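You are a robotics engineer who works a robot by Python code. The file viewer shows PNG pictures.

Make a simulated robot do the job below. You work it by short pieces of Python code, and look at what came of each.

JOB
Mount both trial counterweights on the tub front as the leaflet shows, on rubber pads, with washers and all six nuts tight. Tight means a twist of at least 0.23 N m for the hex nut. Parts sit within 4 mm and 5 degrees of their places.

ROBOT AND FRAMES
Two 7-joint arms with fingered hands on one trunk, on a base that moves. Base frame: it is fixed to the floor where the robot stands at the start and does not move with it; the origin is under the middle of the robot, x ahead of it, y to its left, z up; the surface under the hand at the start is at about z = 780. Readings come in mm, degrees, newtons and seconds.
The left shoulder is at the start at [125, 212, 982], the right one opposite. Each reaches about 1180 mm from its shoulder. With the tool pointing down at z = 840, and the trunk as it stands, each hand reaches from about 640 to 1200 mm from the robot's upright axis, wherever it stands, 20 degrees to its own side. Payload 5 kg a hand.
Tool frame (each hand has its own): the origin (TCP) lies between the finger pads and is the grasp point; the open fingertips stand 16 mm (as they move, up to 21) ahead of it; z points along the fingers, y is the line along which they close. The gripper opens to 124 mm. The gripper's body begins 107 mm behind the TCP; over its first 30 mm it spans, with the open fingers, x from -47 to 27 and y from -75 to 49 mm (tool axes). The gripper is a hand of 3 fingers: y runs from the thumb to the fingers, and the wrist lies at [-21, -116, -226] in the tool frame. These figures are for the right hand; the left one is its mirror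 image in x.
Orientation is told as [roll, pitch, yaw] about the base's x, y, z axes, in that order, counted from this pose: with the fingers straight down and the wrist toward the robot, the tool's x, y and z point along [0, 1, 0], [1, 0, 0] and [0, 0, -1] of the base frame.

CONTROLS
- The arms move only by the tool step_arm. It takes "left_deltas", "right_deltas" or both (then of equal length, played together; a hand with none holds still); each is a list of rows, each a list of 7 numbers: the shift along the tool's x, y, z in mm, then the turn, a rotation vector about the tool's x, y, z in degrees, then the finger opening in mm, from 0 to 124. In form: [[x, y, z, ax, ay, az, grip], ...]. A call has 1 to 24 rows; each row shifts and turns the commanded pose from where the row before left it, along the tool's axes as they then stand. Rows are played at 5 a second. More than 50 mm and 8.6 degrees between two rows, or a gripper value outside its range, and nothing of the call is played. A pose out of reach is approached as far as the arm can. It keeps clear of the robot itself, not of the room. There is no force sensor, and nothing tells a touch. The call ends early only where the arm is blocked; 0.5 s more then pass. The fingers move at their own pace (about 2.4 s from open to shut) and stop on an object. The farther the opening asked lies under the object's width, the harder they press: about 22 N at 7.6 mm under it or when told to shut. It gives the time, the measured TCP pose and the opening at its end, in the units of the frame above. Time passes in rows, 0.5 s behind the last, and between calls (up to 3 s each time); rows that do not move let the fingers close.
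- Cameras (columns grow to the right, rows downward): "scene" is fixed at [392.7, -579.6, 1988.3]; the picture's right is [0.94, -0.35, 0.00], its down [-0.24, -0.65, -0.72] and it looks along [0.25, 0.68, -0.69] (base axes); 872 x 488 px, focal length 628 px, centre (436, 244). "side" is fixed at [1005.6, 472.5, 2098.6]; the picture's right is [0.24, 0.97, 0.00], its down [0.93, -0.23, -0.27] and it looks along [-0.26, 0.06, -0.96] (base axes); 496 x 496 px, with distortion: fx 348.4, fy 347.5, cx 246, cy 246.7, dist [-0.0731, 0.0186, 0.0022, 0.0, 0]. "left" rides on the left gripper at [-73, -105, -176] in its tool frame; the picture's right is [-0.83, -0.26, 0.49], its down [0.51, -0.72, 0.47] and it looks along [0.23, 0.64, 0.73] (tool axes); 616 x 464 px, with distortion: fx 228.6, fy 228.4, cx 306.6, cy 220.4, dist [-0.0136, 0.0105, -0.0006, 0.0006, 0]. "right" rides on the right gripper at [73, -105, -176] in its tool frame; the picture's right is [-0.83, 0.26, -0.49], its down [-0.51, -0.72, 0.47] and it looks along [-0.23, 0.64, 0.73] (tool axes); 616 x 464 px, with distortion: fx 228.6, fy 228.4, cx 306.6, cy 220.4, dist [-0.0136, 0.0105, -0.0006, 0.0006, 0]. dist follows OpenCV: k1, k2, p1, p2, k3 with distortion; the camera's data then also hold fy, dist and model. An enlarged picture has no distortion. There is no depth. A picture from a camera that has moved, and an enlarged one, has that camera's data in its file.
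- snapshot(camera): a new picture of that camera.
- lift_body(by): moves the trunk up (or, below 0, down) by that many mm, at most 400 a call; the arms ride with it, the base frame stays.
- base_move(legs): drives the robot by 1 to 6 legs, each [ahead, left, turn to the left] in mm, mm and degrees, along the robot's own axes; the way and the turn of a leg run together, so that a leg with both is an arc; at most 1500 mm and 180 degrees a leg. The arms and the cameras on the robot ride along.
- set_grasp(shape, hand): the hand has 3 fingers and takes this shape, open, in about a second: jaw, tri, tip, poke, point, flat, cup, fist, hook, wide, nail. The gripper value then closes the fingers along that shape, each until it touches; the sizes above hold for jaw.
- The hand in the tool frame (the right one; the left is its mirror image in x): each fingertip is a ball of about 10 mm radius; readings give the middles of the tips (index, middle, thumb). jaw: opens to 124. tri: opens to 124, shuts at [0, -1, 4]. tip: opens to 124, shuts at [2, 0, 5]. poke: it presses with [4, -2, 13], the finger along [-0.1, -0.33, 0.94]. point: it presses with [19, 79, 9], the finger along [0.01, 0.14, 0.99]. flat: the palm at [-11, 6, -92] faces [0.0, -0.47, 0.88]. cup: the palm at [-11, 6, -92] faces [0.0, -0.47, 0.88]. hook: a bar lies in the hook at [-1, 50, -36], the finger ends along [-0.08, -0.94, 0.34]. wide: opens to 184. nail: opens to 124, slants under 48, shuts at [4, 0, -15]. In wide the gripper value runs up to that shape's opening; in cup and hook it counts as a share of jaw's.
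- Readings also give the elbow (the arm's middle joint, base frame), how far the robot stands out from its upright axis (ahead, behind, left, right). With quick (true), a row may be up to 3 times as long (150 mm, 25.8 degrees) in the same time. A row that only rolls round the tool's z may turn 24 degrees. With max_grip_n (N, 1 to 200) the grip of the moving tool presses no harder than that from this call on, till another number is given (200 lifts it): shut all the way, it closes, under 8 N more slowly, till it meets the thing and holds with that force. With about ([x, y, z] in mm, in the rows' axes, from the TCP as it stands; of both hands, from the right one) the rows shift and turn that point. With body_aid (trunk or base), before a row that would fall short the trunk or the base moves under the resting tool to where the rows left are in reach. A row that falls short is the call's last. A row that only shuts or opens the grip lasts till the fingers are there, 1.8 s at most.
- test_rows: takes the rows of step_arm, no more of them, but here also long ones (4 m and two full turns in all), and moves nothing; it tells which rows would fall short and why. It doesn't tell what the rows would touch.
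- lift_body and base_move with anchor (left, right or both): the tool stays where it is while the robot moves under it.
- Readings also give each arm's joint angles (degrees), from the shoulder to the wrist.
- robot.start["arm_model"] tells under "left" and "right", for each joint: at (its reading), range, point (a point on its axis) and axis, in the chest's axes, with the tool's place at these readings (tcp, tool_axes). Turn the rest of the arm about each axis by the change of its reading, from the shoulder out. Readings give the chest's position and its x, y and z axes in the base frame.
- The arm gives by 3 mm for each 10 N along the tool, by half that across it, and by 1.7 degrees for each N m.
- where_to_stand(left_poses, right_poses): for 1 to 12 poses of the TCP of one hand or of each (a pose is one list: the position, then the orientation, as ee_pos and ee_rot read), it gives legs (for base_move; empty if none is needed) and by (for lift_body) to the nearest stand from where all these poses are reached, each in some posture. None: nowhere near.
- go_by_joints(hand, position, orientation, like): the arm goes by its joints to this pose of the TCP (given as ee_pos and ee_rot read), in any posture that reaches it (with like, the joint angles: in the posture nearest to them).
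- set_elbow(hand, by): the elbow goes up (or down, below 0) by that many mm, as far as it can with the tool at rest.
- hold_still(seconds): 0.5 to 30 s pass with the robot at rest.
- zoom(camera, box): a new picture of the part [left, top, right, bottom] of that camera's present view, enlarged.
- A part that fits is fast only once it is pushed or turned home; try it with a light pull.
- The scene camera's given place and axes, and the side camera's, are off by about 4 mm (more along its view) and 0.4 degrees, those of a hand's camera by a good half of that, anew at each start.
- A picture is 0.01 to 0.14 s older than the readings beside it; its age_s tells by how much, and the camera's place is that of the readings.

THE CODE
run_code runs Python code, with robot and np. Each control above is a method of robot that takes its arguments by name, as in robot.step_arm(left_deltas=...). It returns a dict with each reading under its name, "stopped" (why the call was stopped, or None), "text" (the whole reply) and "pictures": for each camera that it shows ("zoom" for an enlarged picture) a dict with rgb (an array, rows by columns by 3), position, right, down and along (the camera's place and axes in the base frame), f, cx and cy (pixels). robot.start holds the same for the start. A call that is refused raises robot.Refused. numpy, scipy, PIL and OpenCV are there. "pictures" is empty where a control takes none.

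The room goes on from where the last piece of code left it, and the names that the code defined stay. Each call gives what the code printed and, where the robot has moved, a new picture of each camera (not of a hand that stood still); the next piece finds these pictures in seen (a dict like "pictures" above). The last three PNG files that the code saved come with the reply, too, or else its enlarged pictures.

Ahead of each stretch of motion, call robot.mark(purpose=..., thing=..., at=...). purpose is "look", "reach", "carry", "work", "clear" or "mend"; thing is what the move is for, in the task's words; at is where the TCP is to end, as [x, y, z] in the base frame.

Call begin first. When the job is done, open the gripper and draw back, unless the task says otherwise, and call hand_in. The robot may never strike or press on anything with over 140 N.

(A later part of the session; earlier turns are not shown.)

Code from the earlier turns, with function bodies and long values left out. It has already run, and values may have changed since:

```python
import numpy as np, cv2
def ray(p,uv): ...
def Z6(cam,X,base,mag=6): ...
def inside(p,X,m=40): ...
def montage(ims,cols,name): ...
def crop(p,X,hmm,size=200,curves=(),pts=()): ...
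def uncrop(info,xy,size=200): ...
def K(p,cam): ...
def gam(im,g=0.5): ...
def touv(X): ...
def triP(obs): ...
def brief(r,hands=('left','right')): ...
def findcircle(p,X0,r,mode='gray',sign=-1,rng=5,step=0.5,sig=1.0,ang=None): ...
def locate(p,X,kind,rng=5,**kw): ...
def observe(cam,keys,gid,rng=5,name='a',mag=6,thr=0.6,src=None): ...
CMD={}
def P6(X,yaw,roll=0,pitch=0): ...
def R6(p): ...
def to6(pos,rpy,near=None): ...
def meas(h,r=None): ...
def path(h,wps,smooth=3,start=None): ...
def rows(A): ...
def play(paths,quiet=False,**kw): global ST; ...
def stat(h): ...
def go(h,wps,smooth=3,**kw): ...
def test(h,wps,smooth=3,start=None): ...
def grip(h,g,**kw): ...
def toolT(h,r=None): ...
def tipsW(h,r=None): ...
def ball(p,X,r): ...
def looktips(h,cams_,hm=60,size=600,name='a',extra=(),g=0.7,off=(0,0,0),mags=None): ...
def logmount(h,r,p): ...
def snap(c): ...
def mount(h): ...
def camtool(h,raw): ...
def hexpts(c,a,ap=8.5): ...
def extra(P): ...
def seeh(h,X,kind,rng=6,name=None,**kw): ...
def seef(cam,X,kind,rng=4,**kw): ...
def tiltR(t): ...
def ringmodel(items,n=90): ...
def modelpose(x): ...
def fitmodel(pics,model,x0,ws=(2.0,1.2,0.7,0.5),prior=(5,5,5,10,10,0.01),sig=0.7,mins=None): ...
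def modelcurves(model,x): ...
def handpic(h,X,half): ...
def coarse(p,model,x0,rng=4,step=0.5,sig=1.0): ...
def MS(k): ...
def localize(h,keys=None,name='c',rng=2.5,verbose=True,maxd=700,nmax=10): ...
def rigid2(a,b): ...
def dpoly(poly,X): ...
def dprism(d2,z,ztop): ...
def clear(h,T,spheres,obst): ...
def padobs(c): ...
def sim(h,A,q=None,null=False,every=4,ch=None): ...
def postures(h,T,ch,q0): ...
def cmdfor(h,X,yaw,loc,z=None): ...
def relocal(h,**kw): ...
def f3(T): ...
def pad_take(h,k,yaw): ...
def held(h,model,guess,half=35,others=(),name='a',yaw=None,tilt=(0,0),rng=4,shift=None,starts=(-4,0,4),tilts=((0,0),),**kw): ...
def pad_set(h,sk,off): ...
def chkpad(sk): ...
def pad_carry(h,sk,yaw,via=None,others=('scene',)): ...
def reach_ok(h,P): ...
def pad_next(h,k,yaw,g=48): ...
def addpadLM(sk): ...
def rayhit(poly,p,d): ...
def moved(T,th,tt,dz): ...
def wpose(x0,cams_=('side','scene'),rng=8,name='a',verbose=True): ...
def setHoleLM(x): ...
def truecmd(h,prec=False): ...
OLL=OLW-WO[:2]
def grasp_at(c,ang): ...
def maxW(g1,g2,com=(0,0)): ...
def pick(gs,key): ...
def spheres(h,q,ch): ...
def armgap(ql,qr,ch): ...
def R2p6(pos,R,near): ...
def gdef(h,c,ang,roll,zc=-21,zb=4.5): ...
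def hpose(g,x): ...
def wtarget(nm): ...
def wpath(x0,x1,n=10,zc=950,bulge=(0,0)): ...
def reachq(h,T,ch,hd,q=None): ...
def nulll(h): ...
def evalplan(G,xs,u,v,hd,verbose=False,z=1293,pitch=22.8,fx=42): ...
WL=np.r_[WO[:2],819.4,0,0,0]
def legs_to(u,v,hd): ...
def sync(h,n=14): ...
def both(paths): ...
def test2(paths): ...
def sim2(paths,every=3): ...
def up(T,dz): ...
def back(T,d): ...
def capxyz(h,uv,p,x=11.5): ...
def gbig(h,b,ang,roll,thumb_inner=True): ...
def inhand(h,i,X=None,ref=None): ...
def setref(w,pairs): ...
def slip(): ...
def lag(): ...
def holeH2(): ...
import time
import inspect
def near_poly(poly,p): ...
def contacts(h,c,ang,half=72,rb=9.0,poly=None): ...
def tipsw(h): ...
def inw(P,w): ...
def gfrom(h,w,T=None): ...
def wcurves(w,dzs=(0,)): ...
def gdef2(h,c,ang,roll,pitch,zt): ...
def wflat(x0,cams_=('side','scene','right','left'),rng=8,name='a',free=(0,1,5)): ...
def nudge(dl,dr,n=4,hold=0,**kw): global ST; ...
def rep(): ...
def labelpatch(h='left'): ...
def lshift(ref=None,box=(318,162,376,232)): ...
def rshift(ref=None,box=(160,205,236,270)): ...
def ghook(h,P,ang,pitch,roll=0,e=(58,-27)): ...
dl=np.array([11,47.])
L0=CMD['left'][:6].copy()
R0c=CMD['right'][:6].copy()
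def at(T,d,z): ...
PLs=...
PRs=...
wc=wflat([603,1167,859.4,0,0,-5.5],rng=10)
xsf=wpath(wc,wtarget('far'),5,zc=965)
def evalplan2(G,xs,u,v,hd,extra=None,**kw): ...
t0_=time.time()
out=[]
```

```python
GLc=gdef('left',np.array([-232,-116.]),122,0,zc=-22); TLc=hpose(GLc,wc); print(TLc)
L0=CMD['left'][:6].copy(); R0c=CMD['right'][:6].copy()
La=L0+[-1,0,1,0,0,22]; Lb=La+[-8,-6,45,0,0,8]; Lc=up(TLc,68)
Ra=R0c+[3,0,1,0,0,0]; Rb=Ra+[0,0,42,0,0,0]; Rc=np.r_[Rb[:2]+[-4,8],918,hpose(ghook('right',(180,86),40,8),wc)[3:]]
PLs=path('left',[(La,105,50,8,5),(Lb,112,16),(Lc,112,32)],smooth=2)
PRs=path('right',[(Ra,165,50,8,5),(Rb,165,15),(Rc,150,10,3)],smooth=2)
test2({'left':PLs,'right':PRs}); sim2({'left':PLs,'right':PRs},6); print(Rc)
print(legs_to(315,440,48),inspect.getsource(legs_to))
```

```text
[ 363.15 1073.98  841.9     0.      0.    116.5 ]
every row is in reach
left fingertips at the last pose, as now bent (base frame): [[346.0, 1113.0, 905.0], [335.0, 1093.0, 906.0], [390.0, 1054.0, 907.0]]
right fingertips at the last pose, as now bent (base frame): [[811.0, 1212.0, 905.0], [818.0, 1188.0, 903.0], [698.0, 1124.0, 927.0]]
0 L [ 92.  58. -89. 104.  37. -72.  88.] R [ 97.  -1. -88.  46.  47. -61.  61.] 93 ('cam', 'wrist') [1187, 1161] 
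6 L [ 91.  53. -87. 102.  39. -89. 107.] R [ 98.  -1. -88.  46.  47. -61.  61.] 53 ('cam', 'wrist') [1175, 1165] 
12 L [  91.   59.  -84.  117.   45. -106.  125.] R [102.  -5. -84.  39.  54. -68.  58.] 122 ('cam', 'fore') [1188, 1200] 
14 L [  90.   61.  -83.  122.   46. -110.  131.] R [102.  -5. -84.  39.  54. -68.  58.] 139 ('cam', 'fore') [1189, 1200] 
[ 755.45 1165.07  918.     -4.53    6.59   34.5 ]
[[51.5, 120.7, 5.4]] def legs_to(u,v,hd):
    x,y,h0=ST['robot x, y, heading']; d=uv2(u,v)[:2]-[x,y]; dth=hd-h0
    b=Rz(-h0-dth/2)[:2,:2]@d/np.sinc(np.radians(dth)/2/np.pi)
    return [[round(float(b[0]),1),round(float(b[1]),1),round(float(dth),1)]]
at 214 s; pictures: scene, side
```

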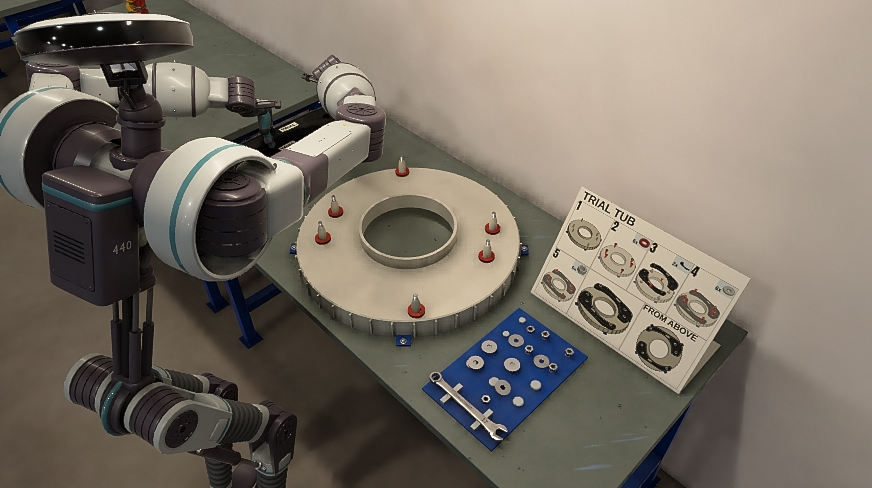

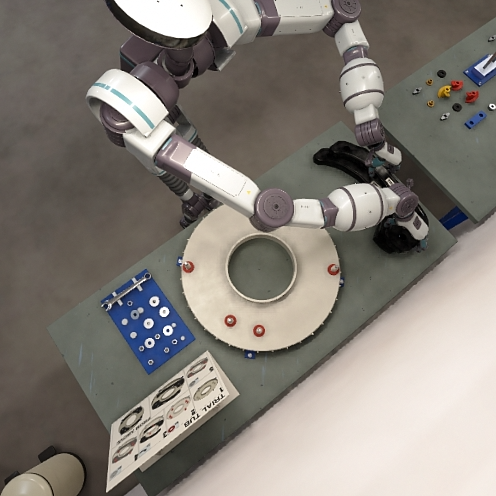

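```python
robot.mark(purpose='reach',thing='top counterweight',at=[float(v) for v in TLc[:3]])
play({'left':PLs,'right':PRs})
ST=robot.base_move(legs=legs_to(315,440,48),anchor='both'); print(ST['text'])
ST=robot.set_grasp(shape='hook',hand='right'); print(ST['right_fingertips'],ST['right_grip_width'])
CMD['right'][6]=124
sync('left'); sync('right')
```

```text
t 218.1 left at [ 362.7  1073.2   909.3     0.04   -0.09  116.5 ] err [-0.45 -0.78 -0.6   0.04 -0.09  0.  ] grip 113.1 tips [[-9.4, 65.7, 4.3], [15.9, 64.7, 4.3], [0.1, -67.3, 3.7]] q [90.0, 61.2, -83.5, 121.7, 46.5, -109.7, 131.2] elbow [-33.1, 1064.9, 1188.5]
t 218.1 right at [ 756.   1166.    916.6    -4.6     6.54   34.41] err [ 0.55  0.93 -1.4  -0.07 -0.05 -0.09] grip 149.9 tips [[7.6, 85.1, -4.2], [-15.2, 84.9, -3.1], [-0.7, -84.7, -5.1]] q [101.7, -5.3, -84.7, 38.5, 54.0, -68.5, 57.5] elbow [636.3, 662.7, 1200.7]
t: 221.6
left_ee_pos: [361.5, 1072.9, 908.9]
left_ee_rot: [-0.1, 0.4, 116.7]
left_grip_width: 112.6
left_shape: jaw
left_fingertips: [[-9.4, 65.7, 4.3], [15.9, 64.7, 4.3], [0.1, -67.3, 3.7]]
left_joint angles: [99.4, 42.5, -96.1, 124.2, 55.2, -115.4, 148.9]
left_elbow: [16.6, 1184.6, 1197.1]
right_ee_pos: [754.8, 1164.3, 917.8]
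right_ee_rot: [0.0, 8.0, 34.4]
right_grip_width: 149.9
right_shape: wide
right_fingertips: [[7.6, 85.1, -4.2], [-15.2, 84.9, -3.1], [-0.7, -84.7, -5.1]]
right_joint angles: [100.4, 22.7, -85.6, 72.0, 52.8, -73.8, 67.5]
right_elbow: [716.1, 658.5, 1193.3]
trunk travel left (down, up): [-478.0, 86.0]
robot x, y, heading: [111.7, 529.8, 48.0]
stands out: [1012.0, 260.0, 588.0, 448.0]
chest position: [137.8, 557.9, 1295.2]
chest axes: [[0.6181, 0.6857, -0.3844], [-0.7428, 0.6695, 0.0001], [0.2574, 0.2855, 0.9232]]
[[12.1, 43.9, -18.5], [-15.0, 48.6, -11.8], [62.8, 60.0, -51.8]] 40.1
sync left [ 361.96 1072.66  909.27   -0.27   -0.18  116.73] was [ 363.15 1073.98  909.9     0.      0.    116.5 ] rms 0.32
sync right [ 755.37 1164.68  917.49   -4.57    6.67   34.46] was [ 755.45 1165.07  918.     -4.53    6.59   34.5 ] rms 0.45
at 223 s; pictures: scene, right, left, side
```

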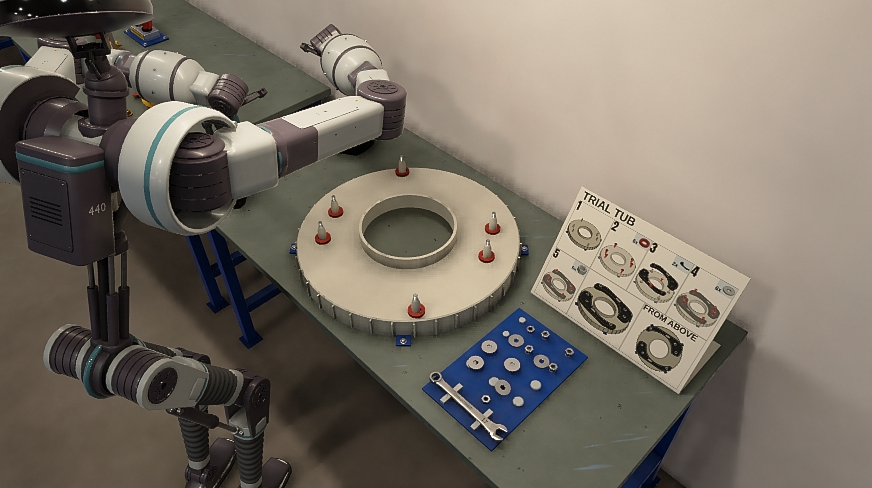

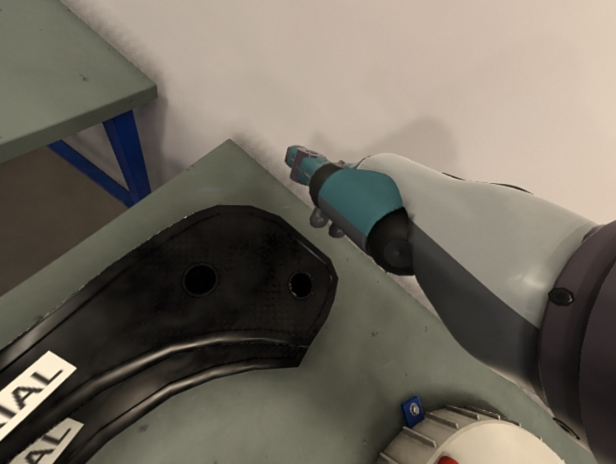

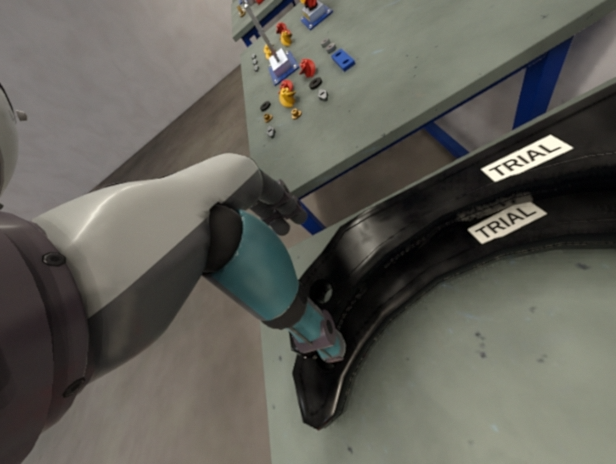

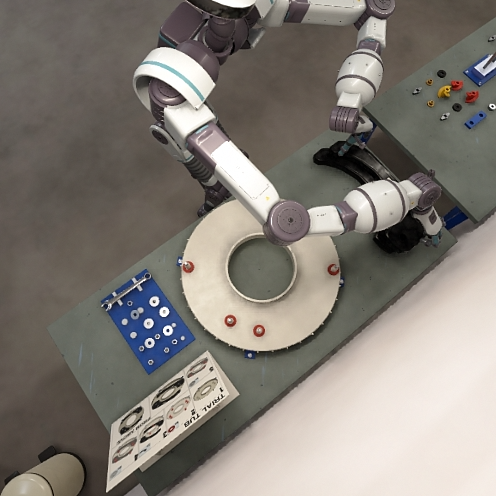

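```python
T=tipsw('right'); m=meas('right'); Rr=R6(m); ims=[]
def grid(x,ys,zs):
    return [m[:3]+np.array([[x,y,zs[0]],[x,y,zs[-1]]])@Rr.T for y in ys]+[m[:3]+np.array([[x,ys[0],z],[x,ys[-1],z]])@Rr.T for z in zs]
X=m[:3]+Rr@[0,60,-40]
for cam,mg in(('right',2.6),('side',6),('left',4),('scene',6)):
    base=K(snap(cam),cam)
    if not inside(base,X,5): print(cam,'out'); continue
    p=K(Z6(cam,X,base,mg),cam); p=dict(p,rgb=gam(p['rgb'],0.7)); ims.append(crop(p,X,70,600,pts=T)[0])
    print(cam,'view dir in tool',(Rr.T@(X-p['position'])/np.linalg.norm(X-p['position'])).round(2))
montage(ims,3,'a')
```

```text
right view dir in tool [-0.33  0.73  0.6 ]
side view dir in tool [0.52 0.29 0.8 ]
left out
scene view dir in tool [0.59 0.7  0.4 ]
at 223 s; pictures: a.png
```

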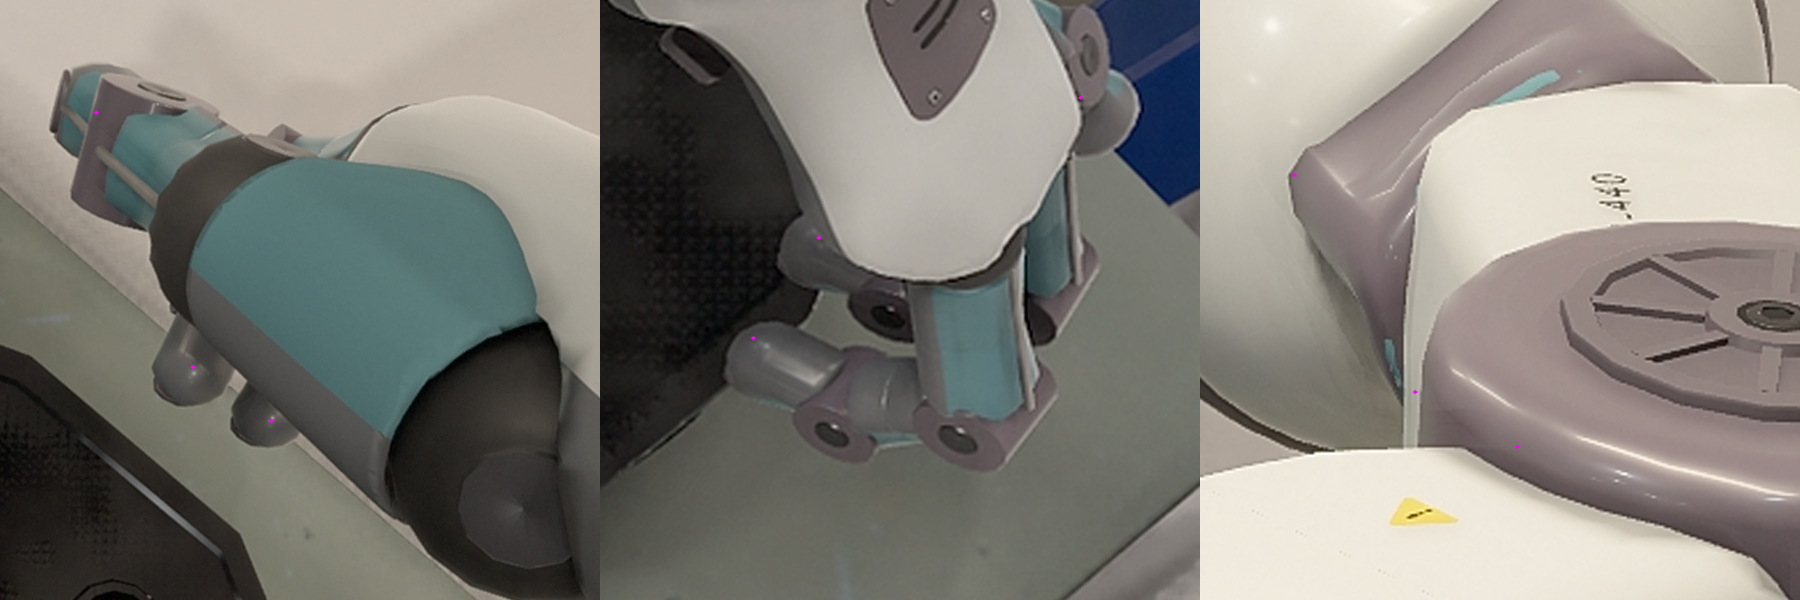

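```python
cam='side'; base=K(snap(cam),cam); p=K(Z6(cam,X,base,6),cam); im,info=crop(p,X,70,600)
def ontoolx(p,uv,x,m):
    R=R6(m); o=R.T@(p['position']-m[:3]); d=R.T@ray(p,uv)[0]; return o+d*(x-o[0])/d[0]
for nm,xy,x in(('mPIP',(358,436),-27),('mDIP',(229,434),-26),('m ball',(158,356),-15),('m tipend',(130,345),-15),('iDIP',(284,314),1),('iPIP',(442,325),0),('i ball',(210,250),12),('mMCP',(365,270),-15)):
    print(nm,ontoolx(p,uncrop(info,xy,600),x,m).round(1))
print(robot.start['text'][:200])
```

```text
mPIP [-27.   83.1 -56.6]
mDIP [-26.   73.3 -20.2]
m ball [-15.   53.6  -7.3]
m tipend [-15.   48.3  -2.9]
iDIP [  1.   62.8 -29.9]
iPIP [  0.   77.9 -69.4]
i ball [ 12.   46.1 -12.4]
mMCP [-15.   49.5 -88.6]
t: 0.0
left_ee_pos: [410.0, 541.3, 1126.7]
left_ee_rot: [0.0, 0.0, 0.0]
left_grip_width: 123.8
left_shape: jaw
left_fingertips: [[-9.4, 70.7, 3.9], [16.2, 70.4, 5.0], [0.0, -72.2, 2.3]]
left_joint ang
at 223 s; pictures: 1166_zoom.png
```

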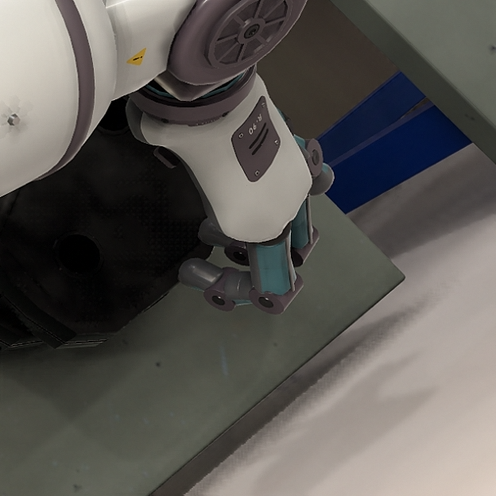

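```python
def sdpoly(P,poly=None):
    poly=OLL if poly is None else poly
    return np.array([-cv2.pointPolygonTest(poly.astype(np.float32),(float(q[0]),float(q[1])),True) for q in P])
def sdw(P):
    d=sdpoly(P); dz=np.abs(P[:,2]+20)-20
    return np.hypot(np.maximum(d,0),np.maximum(dz,0))+np.minimum(np.maximum(d,dz),0)
def seg(a,b,n=8): return np.linspace(np.array(a,float),np.array(b,float),n)
HOOK={'i_dist':(seg((12.1,43.9,-18.5),(12,64,-29)),10),'i_mid':(seg((12,64,-29),(11,77,-66)),10.5),'i_nail':(seg((12,34,-9),(12,50,-11)),2),
      'm_dist':(seg((-15,48.6,-11.8),(-15,70,-22)),10),'m_mid':(seg((-15,70,-22),(-15,80,-58)),10.5),'m_nail':(seg((-15,39,-3),(-15,56,-5)),2),
      'thumb':(seg((62.8,60,-51.8),(35,18,-82),10),14),'thumb2':(seg((35,18,-82),(5,-30,-118)),20),'palm':(seg((-11,6,-102),(-11,45,-100)),12)}
def hookclear(h,g,w=None,parts=HOOK):
    s=1 if h=='right' else -1; out={}
    for k,(P,r) in parts.items():
        Q=g['t']+(P*[s,1,1])@g['R'].T
        if w is not None: Q=w(Q)
        out[k]=round(float((sdw(Q)-r).min()),1)
    return out
def tolower(Q): return inw(wc[:3]+Q@modelpose(wc).T,WL)
for pit,roll in((20,0),(20,5),(25,5),(15,0),(25,0)):
    g=ghook('right',(180,86),40,pit,roll,e=(57,-35)); g['t']=g['t']+g['R']@[3,0,0]
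    Q=g['t']+np.array([[12.1,43.9,-18.5],[-15,48.6,-11.8]])@g['R'].T
    print(pit,roll,hookclear('right',g),'balls',Q.round(1).tolist(),sdpoly(Q).round(1)); print('    lower',hookclear('right',g,tolower))
bu,bv=touv(np.array(ST['robot x, y, heading'][:2]))[:2] if True else 0; print(bu,bv)
for pit,roll in((20,0),(20,5),(25,5)):
  for rl in(0,10):
    G={'left':gdef('left',np.array([-232,-116.]),105,rl,zc=-21),'right':ghook('right',(180,86),40,pit,roll,e=(57,-35))}
    E={'left':gdef('left',np.array([-232,-116.]),122,rl,zc=-21),'right':ghook('right',(180+32*.766,86+32*.643),40,pit,roll,e=(57,-35))}
    print(pit,roll,rl,evalplan2(G,xsf,bu,bv,48,E))
```

```text
20 0 {'i_dist': -0.8, 'i_mid': 1.3, 'i_nail': 14.6, 'm_dist': 7.6, 'm_mid': 7.0, 'm_nail': 21.9, 'thumb': -7.3, 'thumb2': -2.5, 'palm': 15.8} balls [[154.3, 88.7, -51.0], [173.3, 69.3, -58.9]] [-13.4 -13.6]
    lower {'i_dist': 8.8, 'i_mid': 29.7, 'i_nail': 4.8, 'm_dist': 5.1, 'm_mid': 28.1, 'm_nail': 1.1, 'thumb': 42.0, 'thumb2': 42.1, 'palm': 64.2}
20 5 {'i_dist': 0.7, 'i_mid': 2.3, 'i_nail': 16.1, 'm_dist': 6.8, 'm_mid': 6.7, 'm_nail': 21.1, 'thumb': -8.8, 'thumb2': -6.3, 'palm': 15.8} balls [[155.0, 87.9, -52.6], [174.4, 68.1, -58.1]] [-13.6 -13.3]
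    lower {'i_dist': 8.5, 'i_mid': 29.4, 'i_nail': 4.3, 'm_dist': 5.3, 'm_mid': 28.2, 'm_nail': 1.3, 'thumb': 40.2, 'thumb2': 39.5, 'palm': 64.5}
25 5 {'i_dist': 0.4, 'i_mid': 2.1, 'i_nail': 13.4, 'm_dist': 6.6, 'm_mid': 6.6, 'm_nail': 18.6, 'thumb': -5.4, 'thumb2': -4.8, 'palm': 17.3} balls [[154.2, 87.5, -51.0], [173.1, 67.2, -56.7]] [-14.4 -14.9]
    lower {'i_dist': 7.6, 'i_mid': 28.7, 'i_nail': 3.1, 'm_dist': 3.7, 'm_mid': 26.8, 'm_nail': -0.6, 'thumb': 42.7, 'thumb2': 42.9, 'palm': 66.9}
15 0 {'i_dist': -0.5, 'i_mid': 1.5, 'i_nail': 17.2, 'm_dist': 7.7, 'm_mid': 7.1, 'm_nail': 24.3, 'thumb': -10.5, 'thumb2': -4.5, 'palm': 14.6} balls [[155.1, 89.4, -52.5], [174.6, 70.4, -60.2]] [-12.4 -11.9]
    lower {'i_dist': 9.7, 'i_mid': 30.3, 'i_nail': 6.2, 'm_dist': 6.8, 'm_mid': 29.5, 'm_nail': 3.3, 'thumb': 39.5, 'thumb2': 38.6, 'palm': 61.8}
25 0 {'i_dist': -1.2, 'i_mid': 1.0, 'i_nail': 11.8, 'm_dist': 7.4, 'm_mid': 7.0, 'm_nail': 19.4, 'thumb': -4.2, 'thumb2': -0.9, 'palm': 17.4} balls [[153.6, 88.1, -49.4], [172.1, 68.3, -57.5]] [-14.2 -15.2]
    lower {'i_dist': 7.9, 'i_mid': 29.0, 'i_nail': 3.5, 'm_dist': 3.5, 'm_mid': 26.6, 'm_nail': -0.8, 'thumb': 44.5, 'thumb2': 45.4, 'palm': 66.6}
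316.8066936343164 439.20885563532573
20 0 0 (10, 167, 11, 22)
20 0 10 (8, 196, 7, 26)
20 5 0 (10, 156, 6, 22)
20 5 10 (8, 184, 6, 26)
25 5 0 (10, 161, -15, 22)
25 5 10 (8, 190, -15, 26)
at 223 s; pictures: none, as the robot has not moved
```

```python
for ang,pit,roll,ey,ex in((30,20,0,55,0),(28,20,0,55,0),(28,22,0,55,3),(25,20,3,55,3),(25,20,3,55,-3),(22,20,5,55,0)):
    g=ghook('right',(180,86),ang,pit,roll,e=(ey,-34.5)); g['t']=g['t']+g['R']@[ex,0,0]
    Q=g['t']+np.array([[12.1,43.9,-18.5],[-15,48.6,-11.8]])@g['R'].T
    print(ang,pit,roll,ex,hookclear('right',g),'balls',Q.round(1).tolist(),sdpoly(Q).round(1)); lo=hookclear('right',g,tolower); print('    lower',lo['i_nail'],lo['m_nail'],lo['m_dist'])
    G={'left':gdef('left',np.array([-232,-116.]),105,0,zc=-21),'right':g}
    g2=dict(g,t=g['t']+32*np.array([np.cos(np.radians(36)),np.sin(np.radians(36)),0]))
    E={'left':gdef('left',np.array([-232,-116.]),122,0,zc=-21),'right':g2}
    print('   ',evalplan2(G,xsf,bu,bv,48,E))
```

```text
30 20 0 0 {'i_dist': -0.0, 'i_mid': 4.3, 'i_nail': 14.8, 'm_dist': 7.8, 'm_mid': 7.9, 'm_nail': 22.1, 'thumb': -2.3, 'thumb2': -2.7, 'palm': 16.3} balls [[158.4, 91.6, -51.2], [173.8, 69.2, -59.1]] [ -8.6 -13.3]
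    lower 10.2 1.4 5.4
    (10, 156, 7, 22)
28 20 0 0 {'i_dist': 0.0, 'i_mid': 4.6, 'i_nail': 14.8, 'm_dist': 7.8, 'm_mid': 7.6, 'm_nail': 22.1, 'thumb': -1.2, 'thumb2': -2.7, 'palm': 16.2} balls [[158.6, 92.3, -51.2], [173.2, 69.4, -59.1]] [ -7.9 -13.7]
    lower 11.2 1.1 5.1
    (10, 154, 6, 22)
28 22 0 3 {'i_dist': -0.1, 'i_mid': 5.5, 'i_nail': 13.8, 'm_dist': 7.8, 'm_mid': 7.6, 'm_nail': 21.2, 'thumb': 1.8, 'thumb2': -1.5, 'palm': 16.8} balls [[156.9, 94.8, -50.7], [171.2, 71.7, -58.6]] [ -7.  -14.3]
    lower 12.1 0.9 4.7
    (10, 156, 1, 22)
25 20 3 3 {'i_dist': 1.3, 'i_mid': 6.6, 'i_nail': 15.7, 'm_dist': 7.3, 'm_mid': 6.9, 'm_nail': 21.7, 'thumb': 1.8, 'thumb2': -3.1, 'palm': 16.3} balls [[158.0, 95.6, -52.2], [171.5, 71.6, -58.7]] [ -5.7 -14.1]
    lower 13.7 1.3 4.9
    (10, 144, -4, 22)
25 20 3 -3 {'i_dist': 0.6, 'i_mid': 4.2, 'i_nail': 15.4, 'm_dist': 6.9, 'm_mid': 6.4, 'm_nail': 21.3, 'thumb': -1.1, 'thumb2': -4.3, 'palm': 16.5} balls [[160.5, 90.1, -51.9], [174.1, 66.1, -58.4]] [ -8.4 -14.5]
    lower 10.5 -0.0 3.9
    (10, 147, 0, 22)
22 20 5 0 {'i_dist': 1.5, 'i_mid': 6.0, 'i_nail': 16.1, 'm_dist': 6.6, 'm_mid': 5.8, 'm_nail': 21.0, 'thumb': 1.9, 'thumb2': -3.5, 'palm': 16.5} balls [[159.8, 93.5, -52.6], [172.1, 68.7, -58.1]] [ -6.2 -15. ]
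    lower 13.2 -0.1 3.8
    (10, 139, -14, 22)
at 223 s; pictures: none, as the robot has not moved
```

```python
wr=wflat(wc,cams_=('side','scene','right','left'),name=None); wc=wr
o=contacts('left',np.array([-232,-116.]),122); print([(round(k['t']),round(k['th']),k['p'].round(0).tolist()) for k in o])
off=((o[0]['t']+o[1]['t'])/2+o[2]['t'])/2; cL=np.array([-232,-116.])+off*np.array([np.cos(np.radians(122)),np.sin(np.radians(122))]); print(off,cL)
GLc=gdef('left',cL,122,0,zc=-22); GLc['t'][:2]=cL; TLc=hpose(GLc,wc)
GH=ghook('right',(180,86),32,21,-1,e=(55.5,-35)); GH['t']=GH['t']+GH['R']@[-0.5,0,0]; print(hookclear('right',GH),hookclear('right',GH,tolower))
TH=hpose(GH,wc); dout=np.r_[np.cos(np.radians(36+wc[5])),np.sin(np.radians(36+wc[5])),0,0,0,0]
TA=up(TH+30*dout,-3); GA=gfrom('right',wc,TA); print('approach',hookclear('right',GA),TH,TA)
for dz in(20,40,60): print(dz,min(hookclear('right',dict(GA,t=GA['t']+[0,0,dz])).values()))
Qh=np.vstack([P for P,r in HOOK.values()]); W_=TA[:3]+Qh@R6(TA).T; print('u max',max(touv(q[:2])[0] for q in W_)+11,'z min',W_[:,2].min()-10)
PRs=path('right',[(up(TA,92),124,20,5),(up(TA,20),124,25),(TA,124,10)],smooth=3)
PLs=path('left',[(up(TLc,45),112,12),(TLc,112,10)],smooth=3)
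print(len(PRs),len(PLs)); test2({'left':PLs,'right':PRs}); sim2({'left':PLs,'right':PRs},4)
```

```text
weight [ 603.17 1164.73  859.4     0.      0.     -5.07] [('side', 1, 0.7), ('right', 1, 0.7), ('right', 2, 0.2)]
[(48, 31, [-242.0, -75.0]), (35, 26, [-257.0, -99.0]), (-45, 31, [-216.0, -150.0])]
-1.625 [-231.14 -117.38]
{'i_dist': -0.3, 'i_mid': 3.3, 'i_nail': 14.3, 'm_dist': 8.3, 'm_mid': 8.0, 'm_nail': 22.2, 'thumb': -3.3, 'thumb2': -2.0, 'palm': 16.1} {'i_dist': 11.0, 'i_mid': 30.9, 'i_nail': 7.5, 'm_dist': 4.1, 'm_mid': 27.3, 'm_nail': 0.0, 'thumb': 46.3, 'thumb2': 44.8, 'palm': 64.0}
approach {'i_dist': 13.3, 'i_mid': 30.9, 'i_nail': 18.5, 'm_dist': 17.5, 'm_mid': 34.0, 'm_nail': 25.4, 'thumb': 14.9, 'thumb2': 8.9, 'palm': 25.4} [ 731.24 1208.21  806.67   -8.66   19.16   27.11] [ 756.97 1223.63  803.67   -8.66   19.16   27.11]
20 4.8
40 1.8
60 1.8
u max 1294.9586370969887 z min 778.0082673082768
12 10
every row is in reach
left fingertips at the last pose, as now bent (base frame): [[341.0, 1131.0, 837.0], [319.0, 1119.0, 837.0], [393.0, 1008.0, 838.0]]
right fingertips at the last pose, as now bent (base frame): [[794.0, 1256.0, 805.0], [808.0, 1233.0, 797.0], [795.0, 1312.0, 832.0]]
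0 L [ 100.   43.  -97.  124.   56. -115.  149.] R [100.  23. -86.  72.  53. -74.  67.] 161 ('cam', 'wrist') [1201, 1193] 
4 L [  98.   41.  -99.  123.   53. -114.  150.] R [100.  13. -83.  51.  62. -75.  60.] 175 ('cam', 'fore') [1185, 1190] 
8 L [  96.   41. -100.  121.   50. -112.  151.] R [ 97.   5. -82.  35.  63. -70.  55.] 152 ('cam', 'fore') [1170, 1161] 
11 L [  96.   41. -100.  121.   50. -111.  151.] R [ 95.   3. -83.  31.  63. -68.  53.] 141 ('cam', 'fore') [1168, 1150]
at 223 s; pictures: scene, side, 1176_zoom.png, 1177_zoom.png, 1179_zoom.png
```

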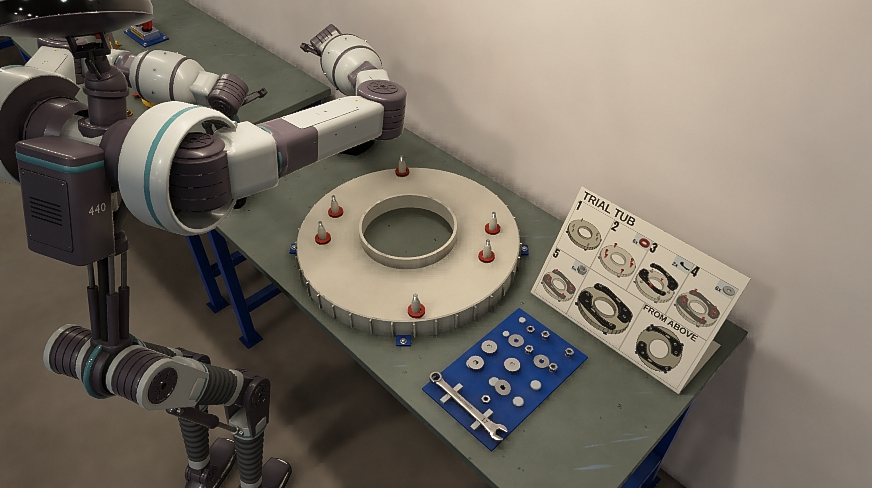

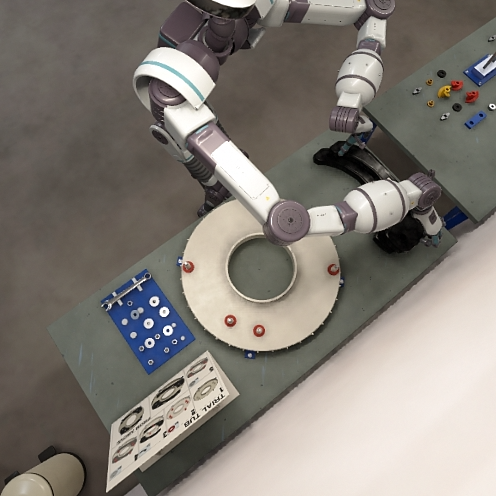

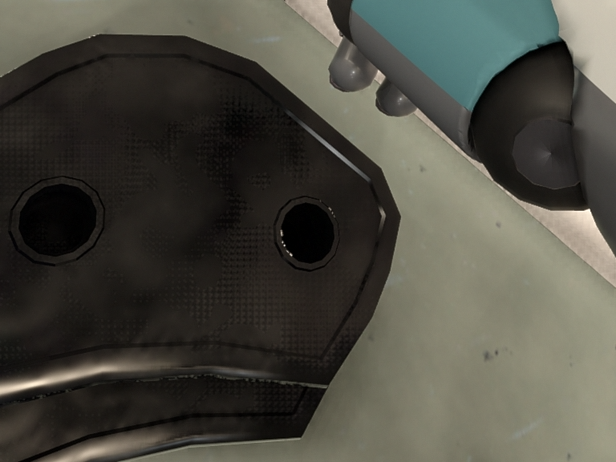

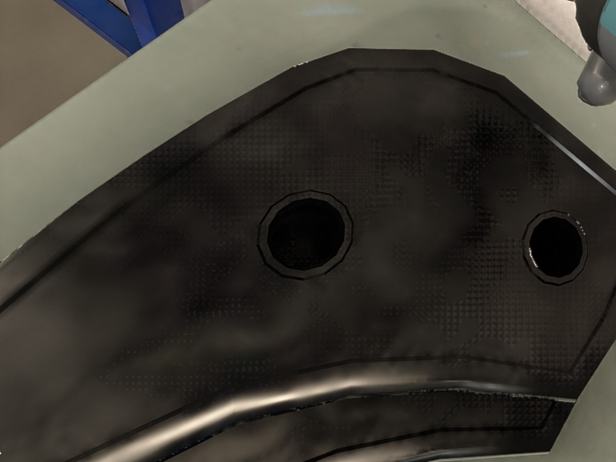

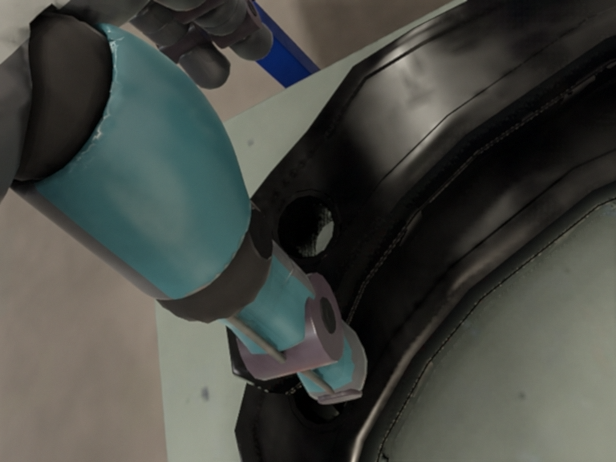

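```python
wc=np.array([603.4,1166.2,859.4,0,0,-5.5]); TLc=hpose(GLc,wc); TH=hpose(GH,wc)
TA=up(TH+33*dout,-3)
PRs=path('right',[(up(TA,92),124,20,5),(up(TA,20),124,25),(TA,124,10)],smooth=3)
PLs=path('left',[(up(TLc,45),112,12),(TLc,112,10)],smooth=3)
robot.mark(purpose='reach',thing='top counterweight',at=[float(v) for v in TH[:3]])
play({'left':PLs,'right':PRs})
ims=[]
for h,X,cam,mg,hm in(('right',tipsw('right')[0],'right',2.2,70),('right',tipsw('right')[0],'side',6,70),('left',meas('left')[:3],'left',1.8,80)):
    base=K(snap(cam),cam); p=K(Z6(cam,X,base,mg),cam); p=dict(p,rgb=gam(p['rgb'],0.6)); ims.append(crop(p,X,hm,520,pts=tipsw(h),curves=wcurves(wc))[0])
montage(ims,3,'a')
```

```text
t 225.8 left at [ 360.4  1071.8   842.2    -0.04   -0.13  116.5 ] err [-1.68  0.28  0.3  -0.04 -0.13  0.  ] grip 112.5 tips [[-9.4, 65.7, 4.3], [15.9, 64.7, 4.3], [0.1, -67.3, 3.7]] q [100.8, 40.3, -106.4, 120.8, 52.7, -107.7, 152.9] elbow [35.7, 1186.2, 1197.2]
t 225.8 right at [ 760.9  1225.    804.2    -8.58   19.19   26.43] err [ 0.81 -0.68  0.53 -0.06 -0.03 -0.25] grip 40.0 tips [[12.7, 42.7, -20.5], [-15.1, 47.2, -13.4], [61.5, 59.9, -50.4]] q [95.2, 2.4, -80.4, 29.6, 61.4, -68.4, 52.5] elbow [603.1, 783.3, 1148.3]
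at 226 s; pictures: scene, right, left, side, a.png
```

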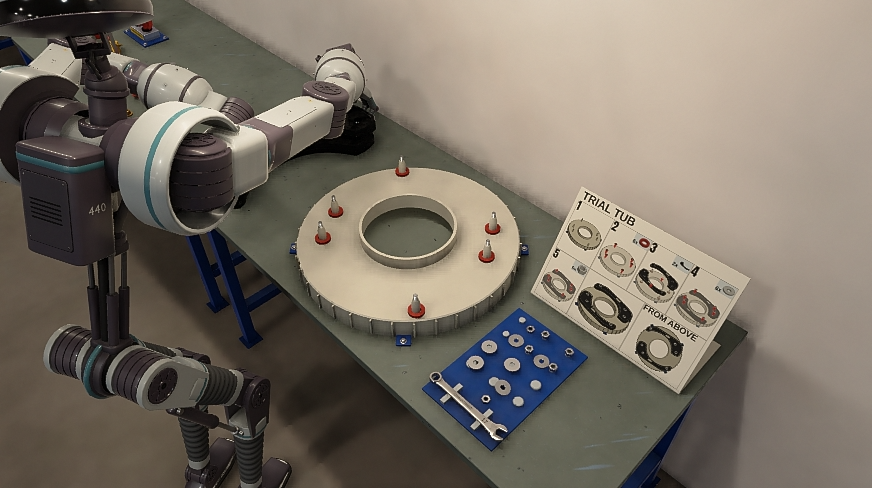

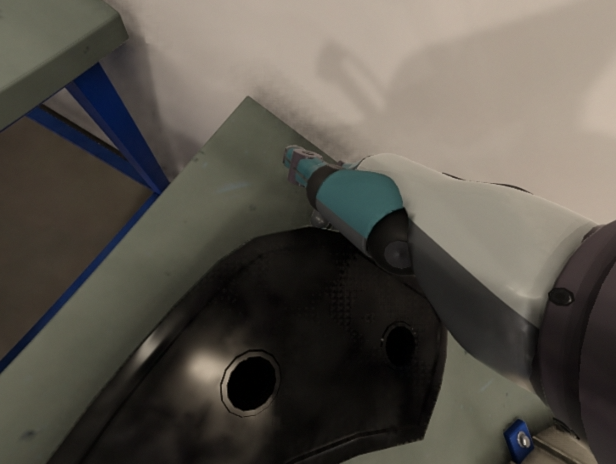

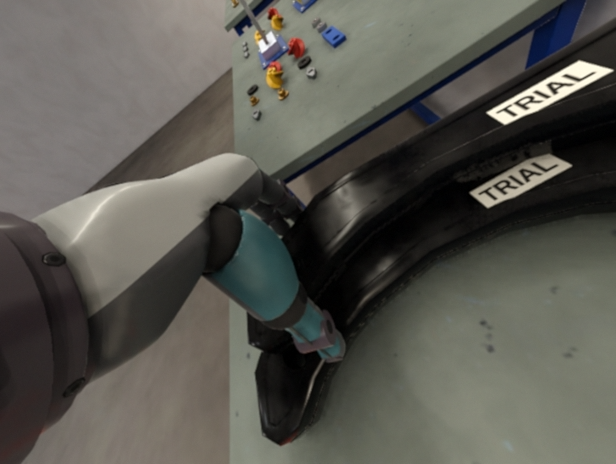

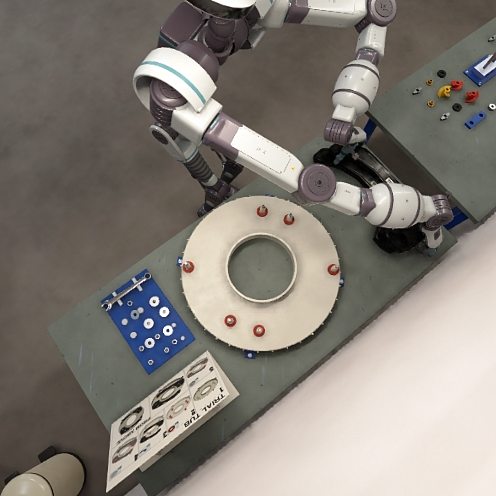

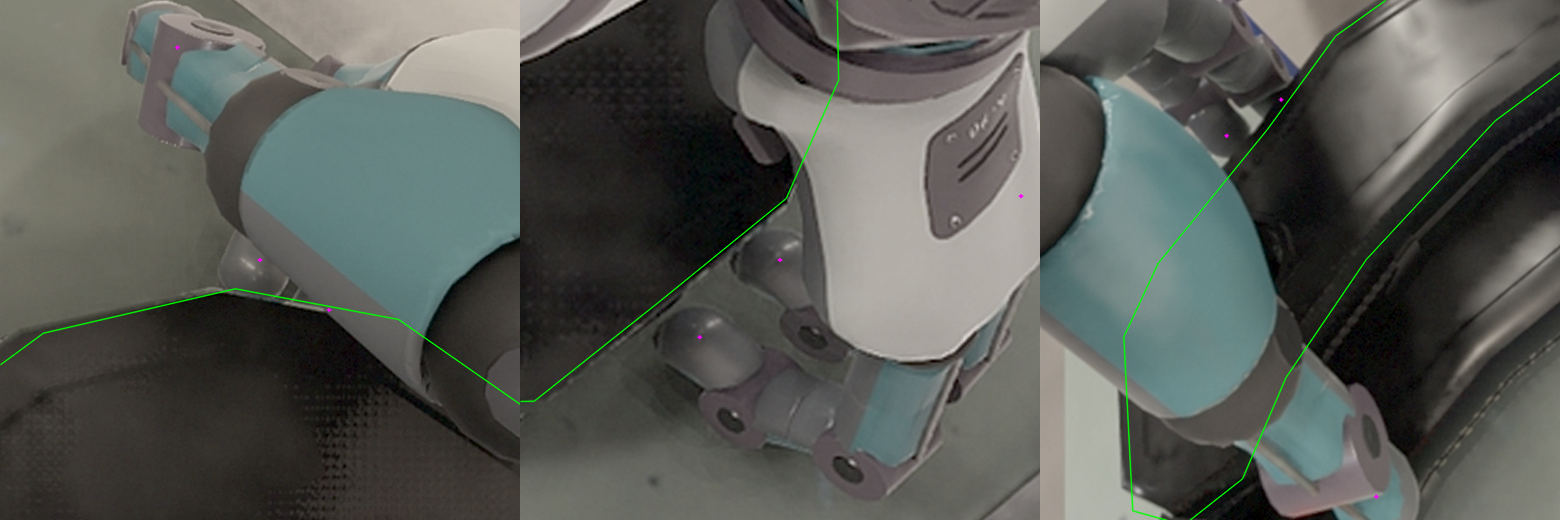

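```python
TH=up(TH,-2.0); TA2=up(TH+10*dout,-3)
PRs=path('right',[(up(TH+33*dout,-3),124,10,8,1),(TA2,124,4)],smooth=1)
PLs=path('left',[(TLc,0,10,8,1),(TLc,0,10,8,8)],smooth=1)
play({'left':PLs,'right':PRs})
for h in('left','right'):
    T=tipsw(h); print(h,[ (inw(t,wc).round(1).tolist(),round(float(sdpoly([inw(t,wc)])[0]),1)) for t in T])
ims=[]
for h,X,cam,mg,hm in(('right',tipsw('right')[0],'right',2.2,70),('right',tipsw('right')[0],'side',6,70),('left',meas('left')[:3],'left',1.8,80)):
    base=K(snap(cam),cam); p=K(Z6(cam,X,base,mg),cam); p=dict(p,rgb=gam(p['rgb'],0.6)); ims.append(crop(p,X,hm,520,pts=tipsw(h),curves=wcurves(wc))[0])
montage(ims,3,'a')
```

```text
t 228.1 left at [ 360.2  1072.1   842.2    -0.04   -0.13  116.5 ] err [-1.88  0.58  0.3  -0.04 -0.13  0.  ] grip 78.3 tips [[-8.0, 54.0, 4.9], [15.6, 42.2, 5.1], [-0.6, -49.7, 4.0]] q [100.9, 40.3, -106.4, 120.8, 52.8, -107.7, 152.9] elbow [35.7, 1186.2, 1197.2]
t 228.1 right at [ 739.9  1213.9   802.7    -8.58   19.19   26.43] err [-0.46  0.04  1.03 -0.06 -0.03 -0.25] grip 40.0 tips [[12.7, 42.7, -20.5], [-15.1, 47.2, -13.4], [61.5, 59.9, -50.4]] q [94.8, 6.7, -83.1, 39.9, 61.4, -70.0, 58.9] elbow [628.4, 761.1, 1141.8]
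left [([-254.9, -66.9, -22.2], 15.1), ([-268.6, -89.5, -22.4], 15.6), ([-206.2, -158.8, -21.1], 12.5)]
right [([164.8, 96.2, -52.7], -1.0), ([180.8, 73.5, -61.3], -5.1), ([162.0, 151.5, -30.2], 44.4)]
at 228 s; pictures: scene, right, left, side, a.png
```

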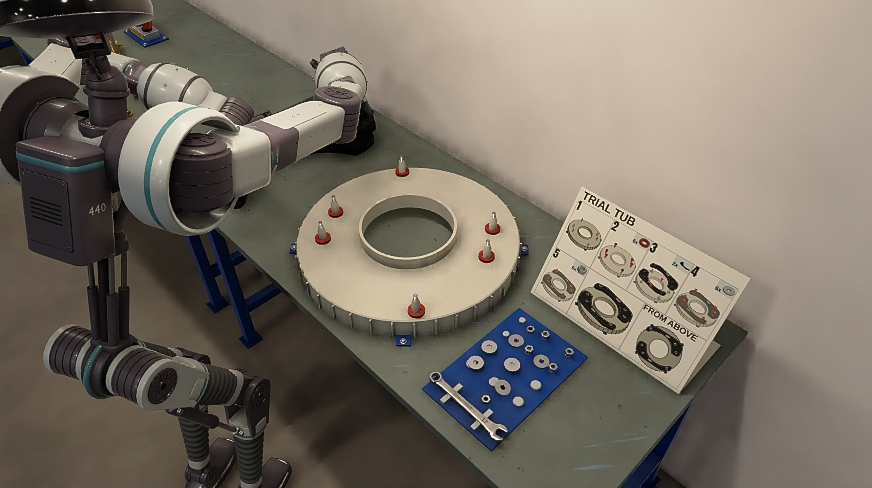

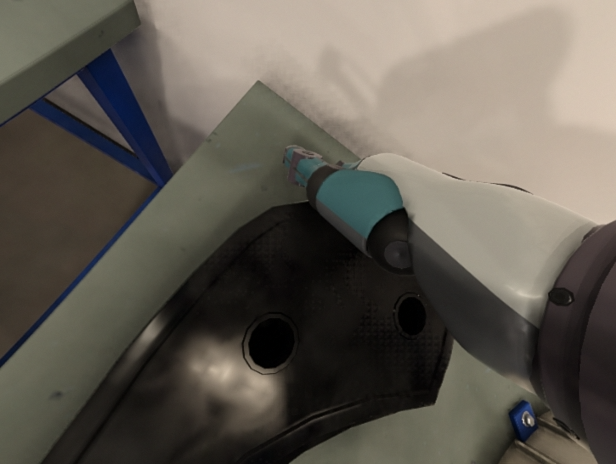

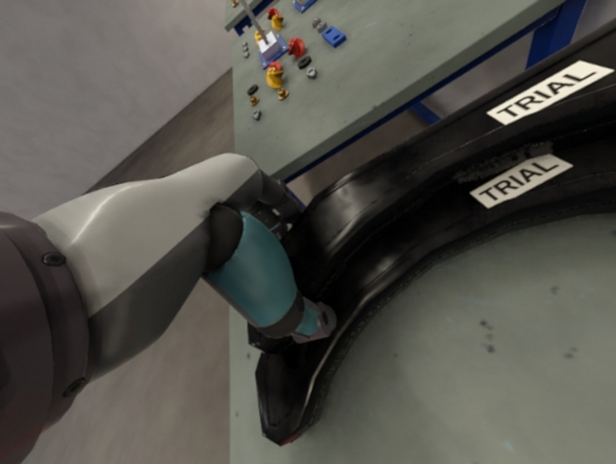

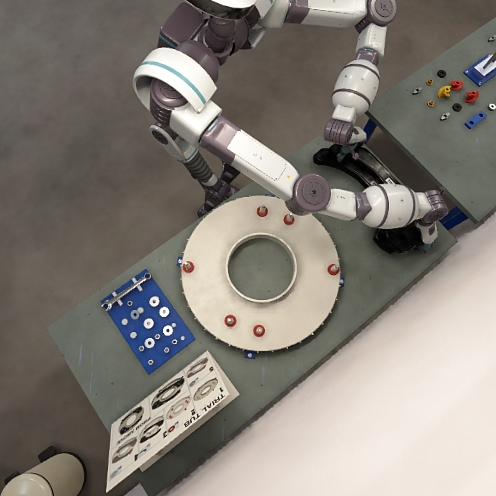

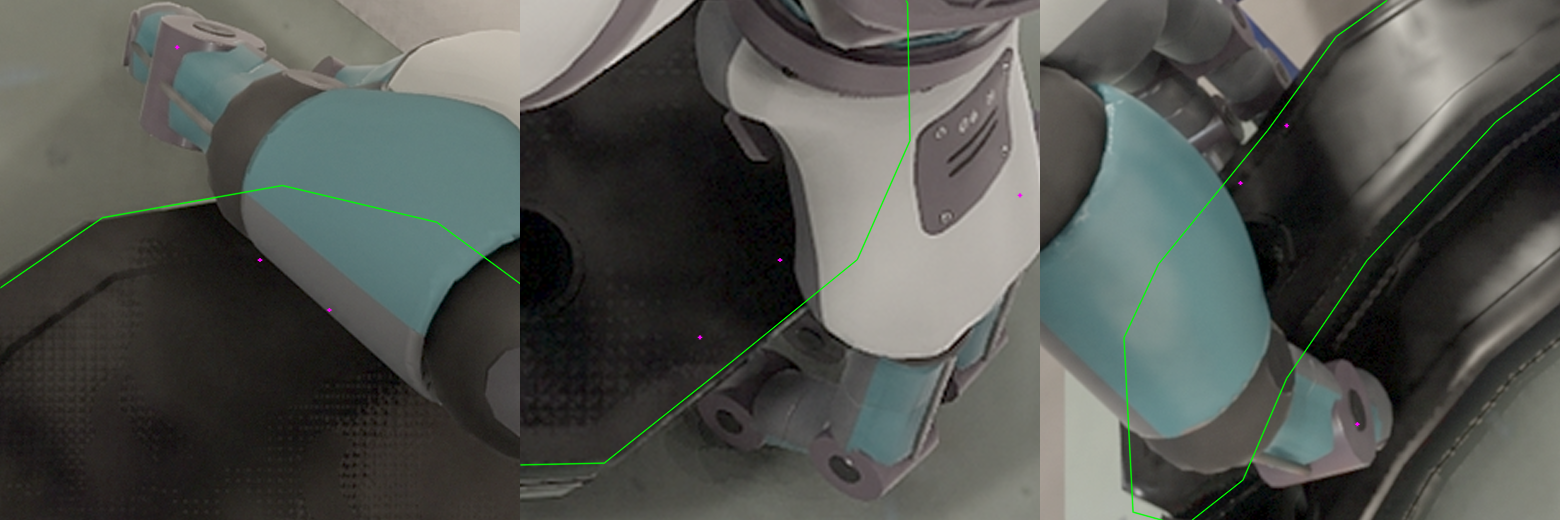

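```python
PRs=path('right',[(up(TH-1*dout,-2.5),124,3)],smooth=1)
PLs=path('left',[(TLc,0,10,8,5)],smooth=1)
play({'left':PLs,'right':PRs})
for h in('left','right'):
    T=tipsw(h); print(h,[ (inw(t,wc).round(1).tolist(),round(float(sdpoly([inw(t,wc)])[0]),1)) for t in T])
```

```text
t 230.0 left at [ 362.2  1073.8   842.     -0.18   -0.09  117.2 ] err [ 0.12  2.28  0.1  -0.18 -0.09  0.7 ] grip 64.1 tips [[-8.1, 50.6, 4.9], [16.9, 40.6, 5.2], [-1.5, -39.0, 3.4]] q [100.8, 40.3, -106.2, 120.6, 53.1, -107.8, 153.3] elbow [32.3, 1184.5, 1196.1]
t 230.0 right at [ 731.8  1210.5   803.7    -8.43   19.59   26.09] err [ 0.88  2.29  1.53  0.09  0.37 -0.59] grip 40.0 tips [[12.7, 42.7, -20.5], [-15.1, 47.2, -13.4], [61.0, 60.0, -52.3]] q [94.6, 7.8, -83.0, 43.0, 61.1, -71.0, 60.9] elbow [637.3, 748.0, 1142.1]
left [([-251.7, -68.2, -22.5], 11.8), ([-267.4, -90.1, -22.7], 14.2), ([-208.9, -147.1, -20.7], 5.2)]
right [([157.3, 91.8, -51.9], -9.1), ([173.1, 69.0, -60.6], -14.0), ([156.0, 147.1, -27.7], 38.5)]
at 230 s; pictures: scene, right, left, side
```

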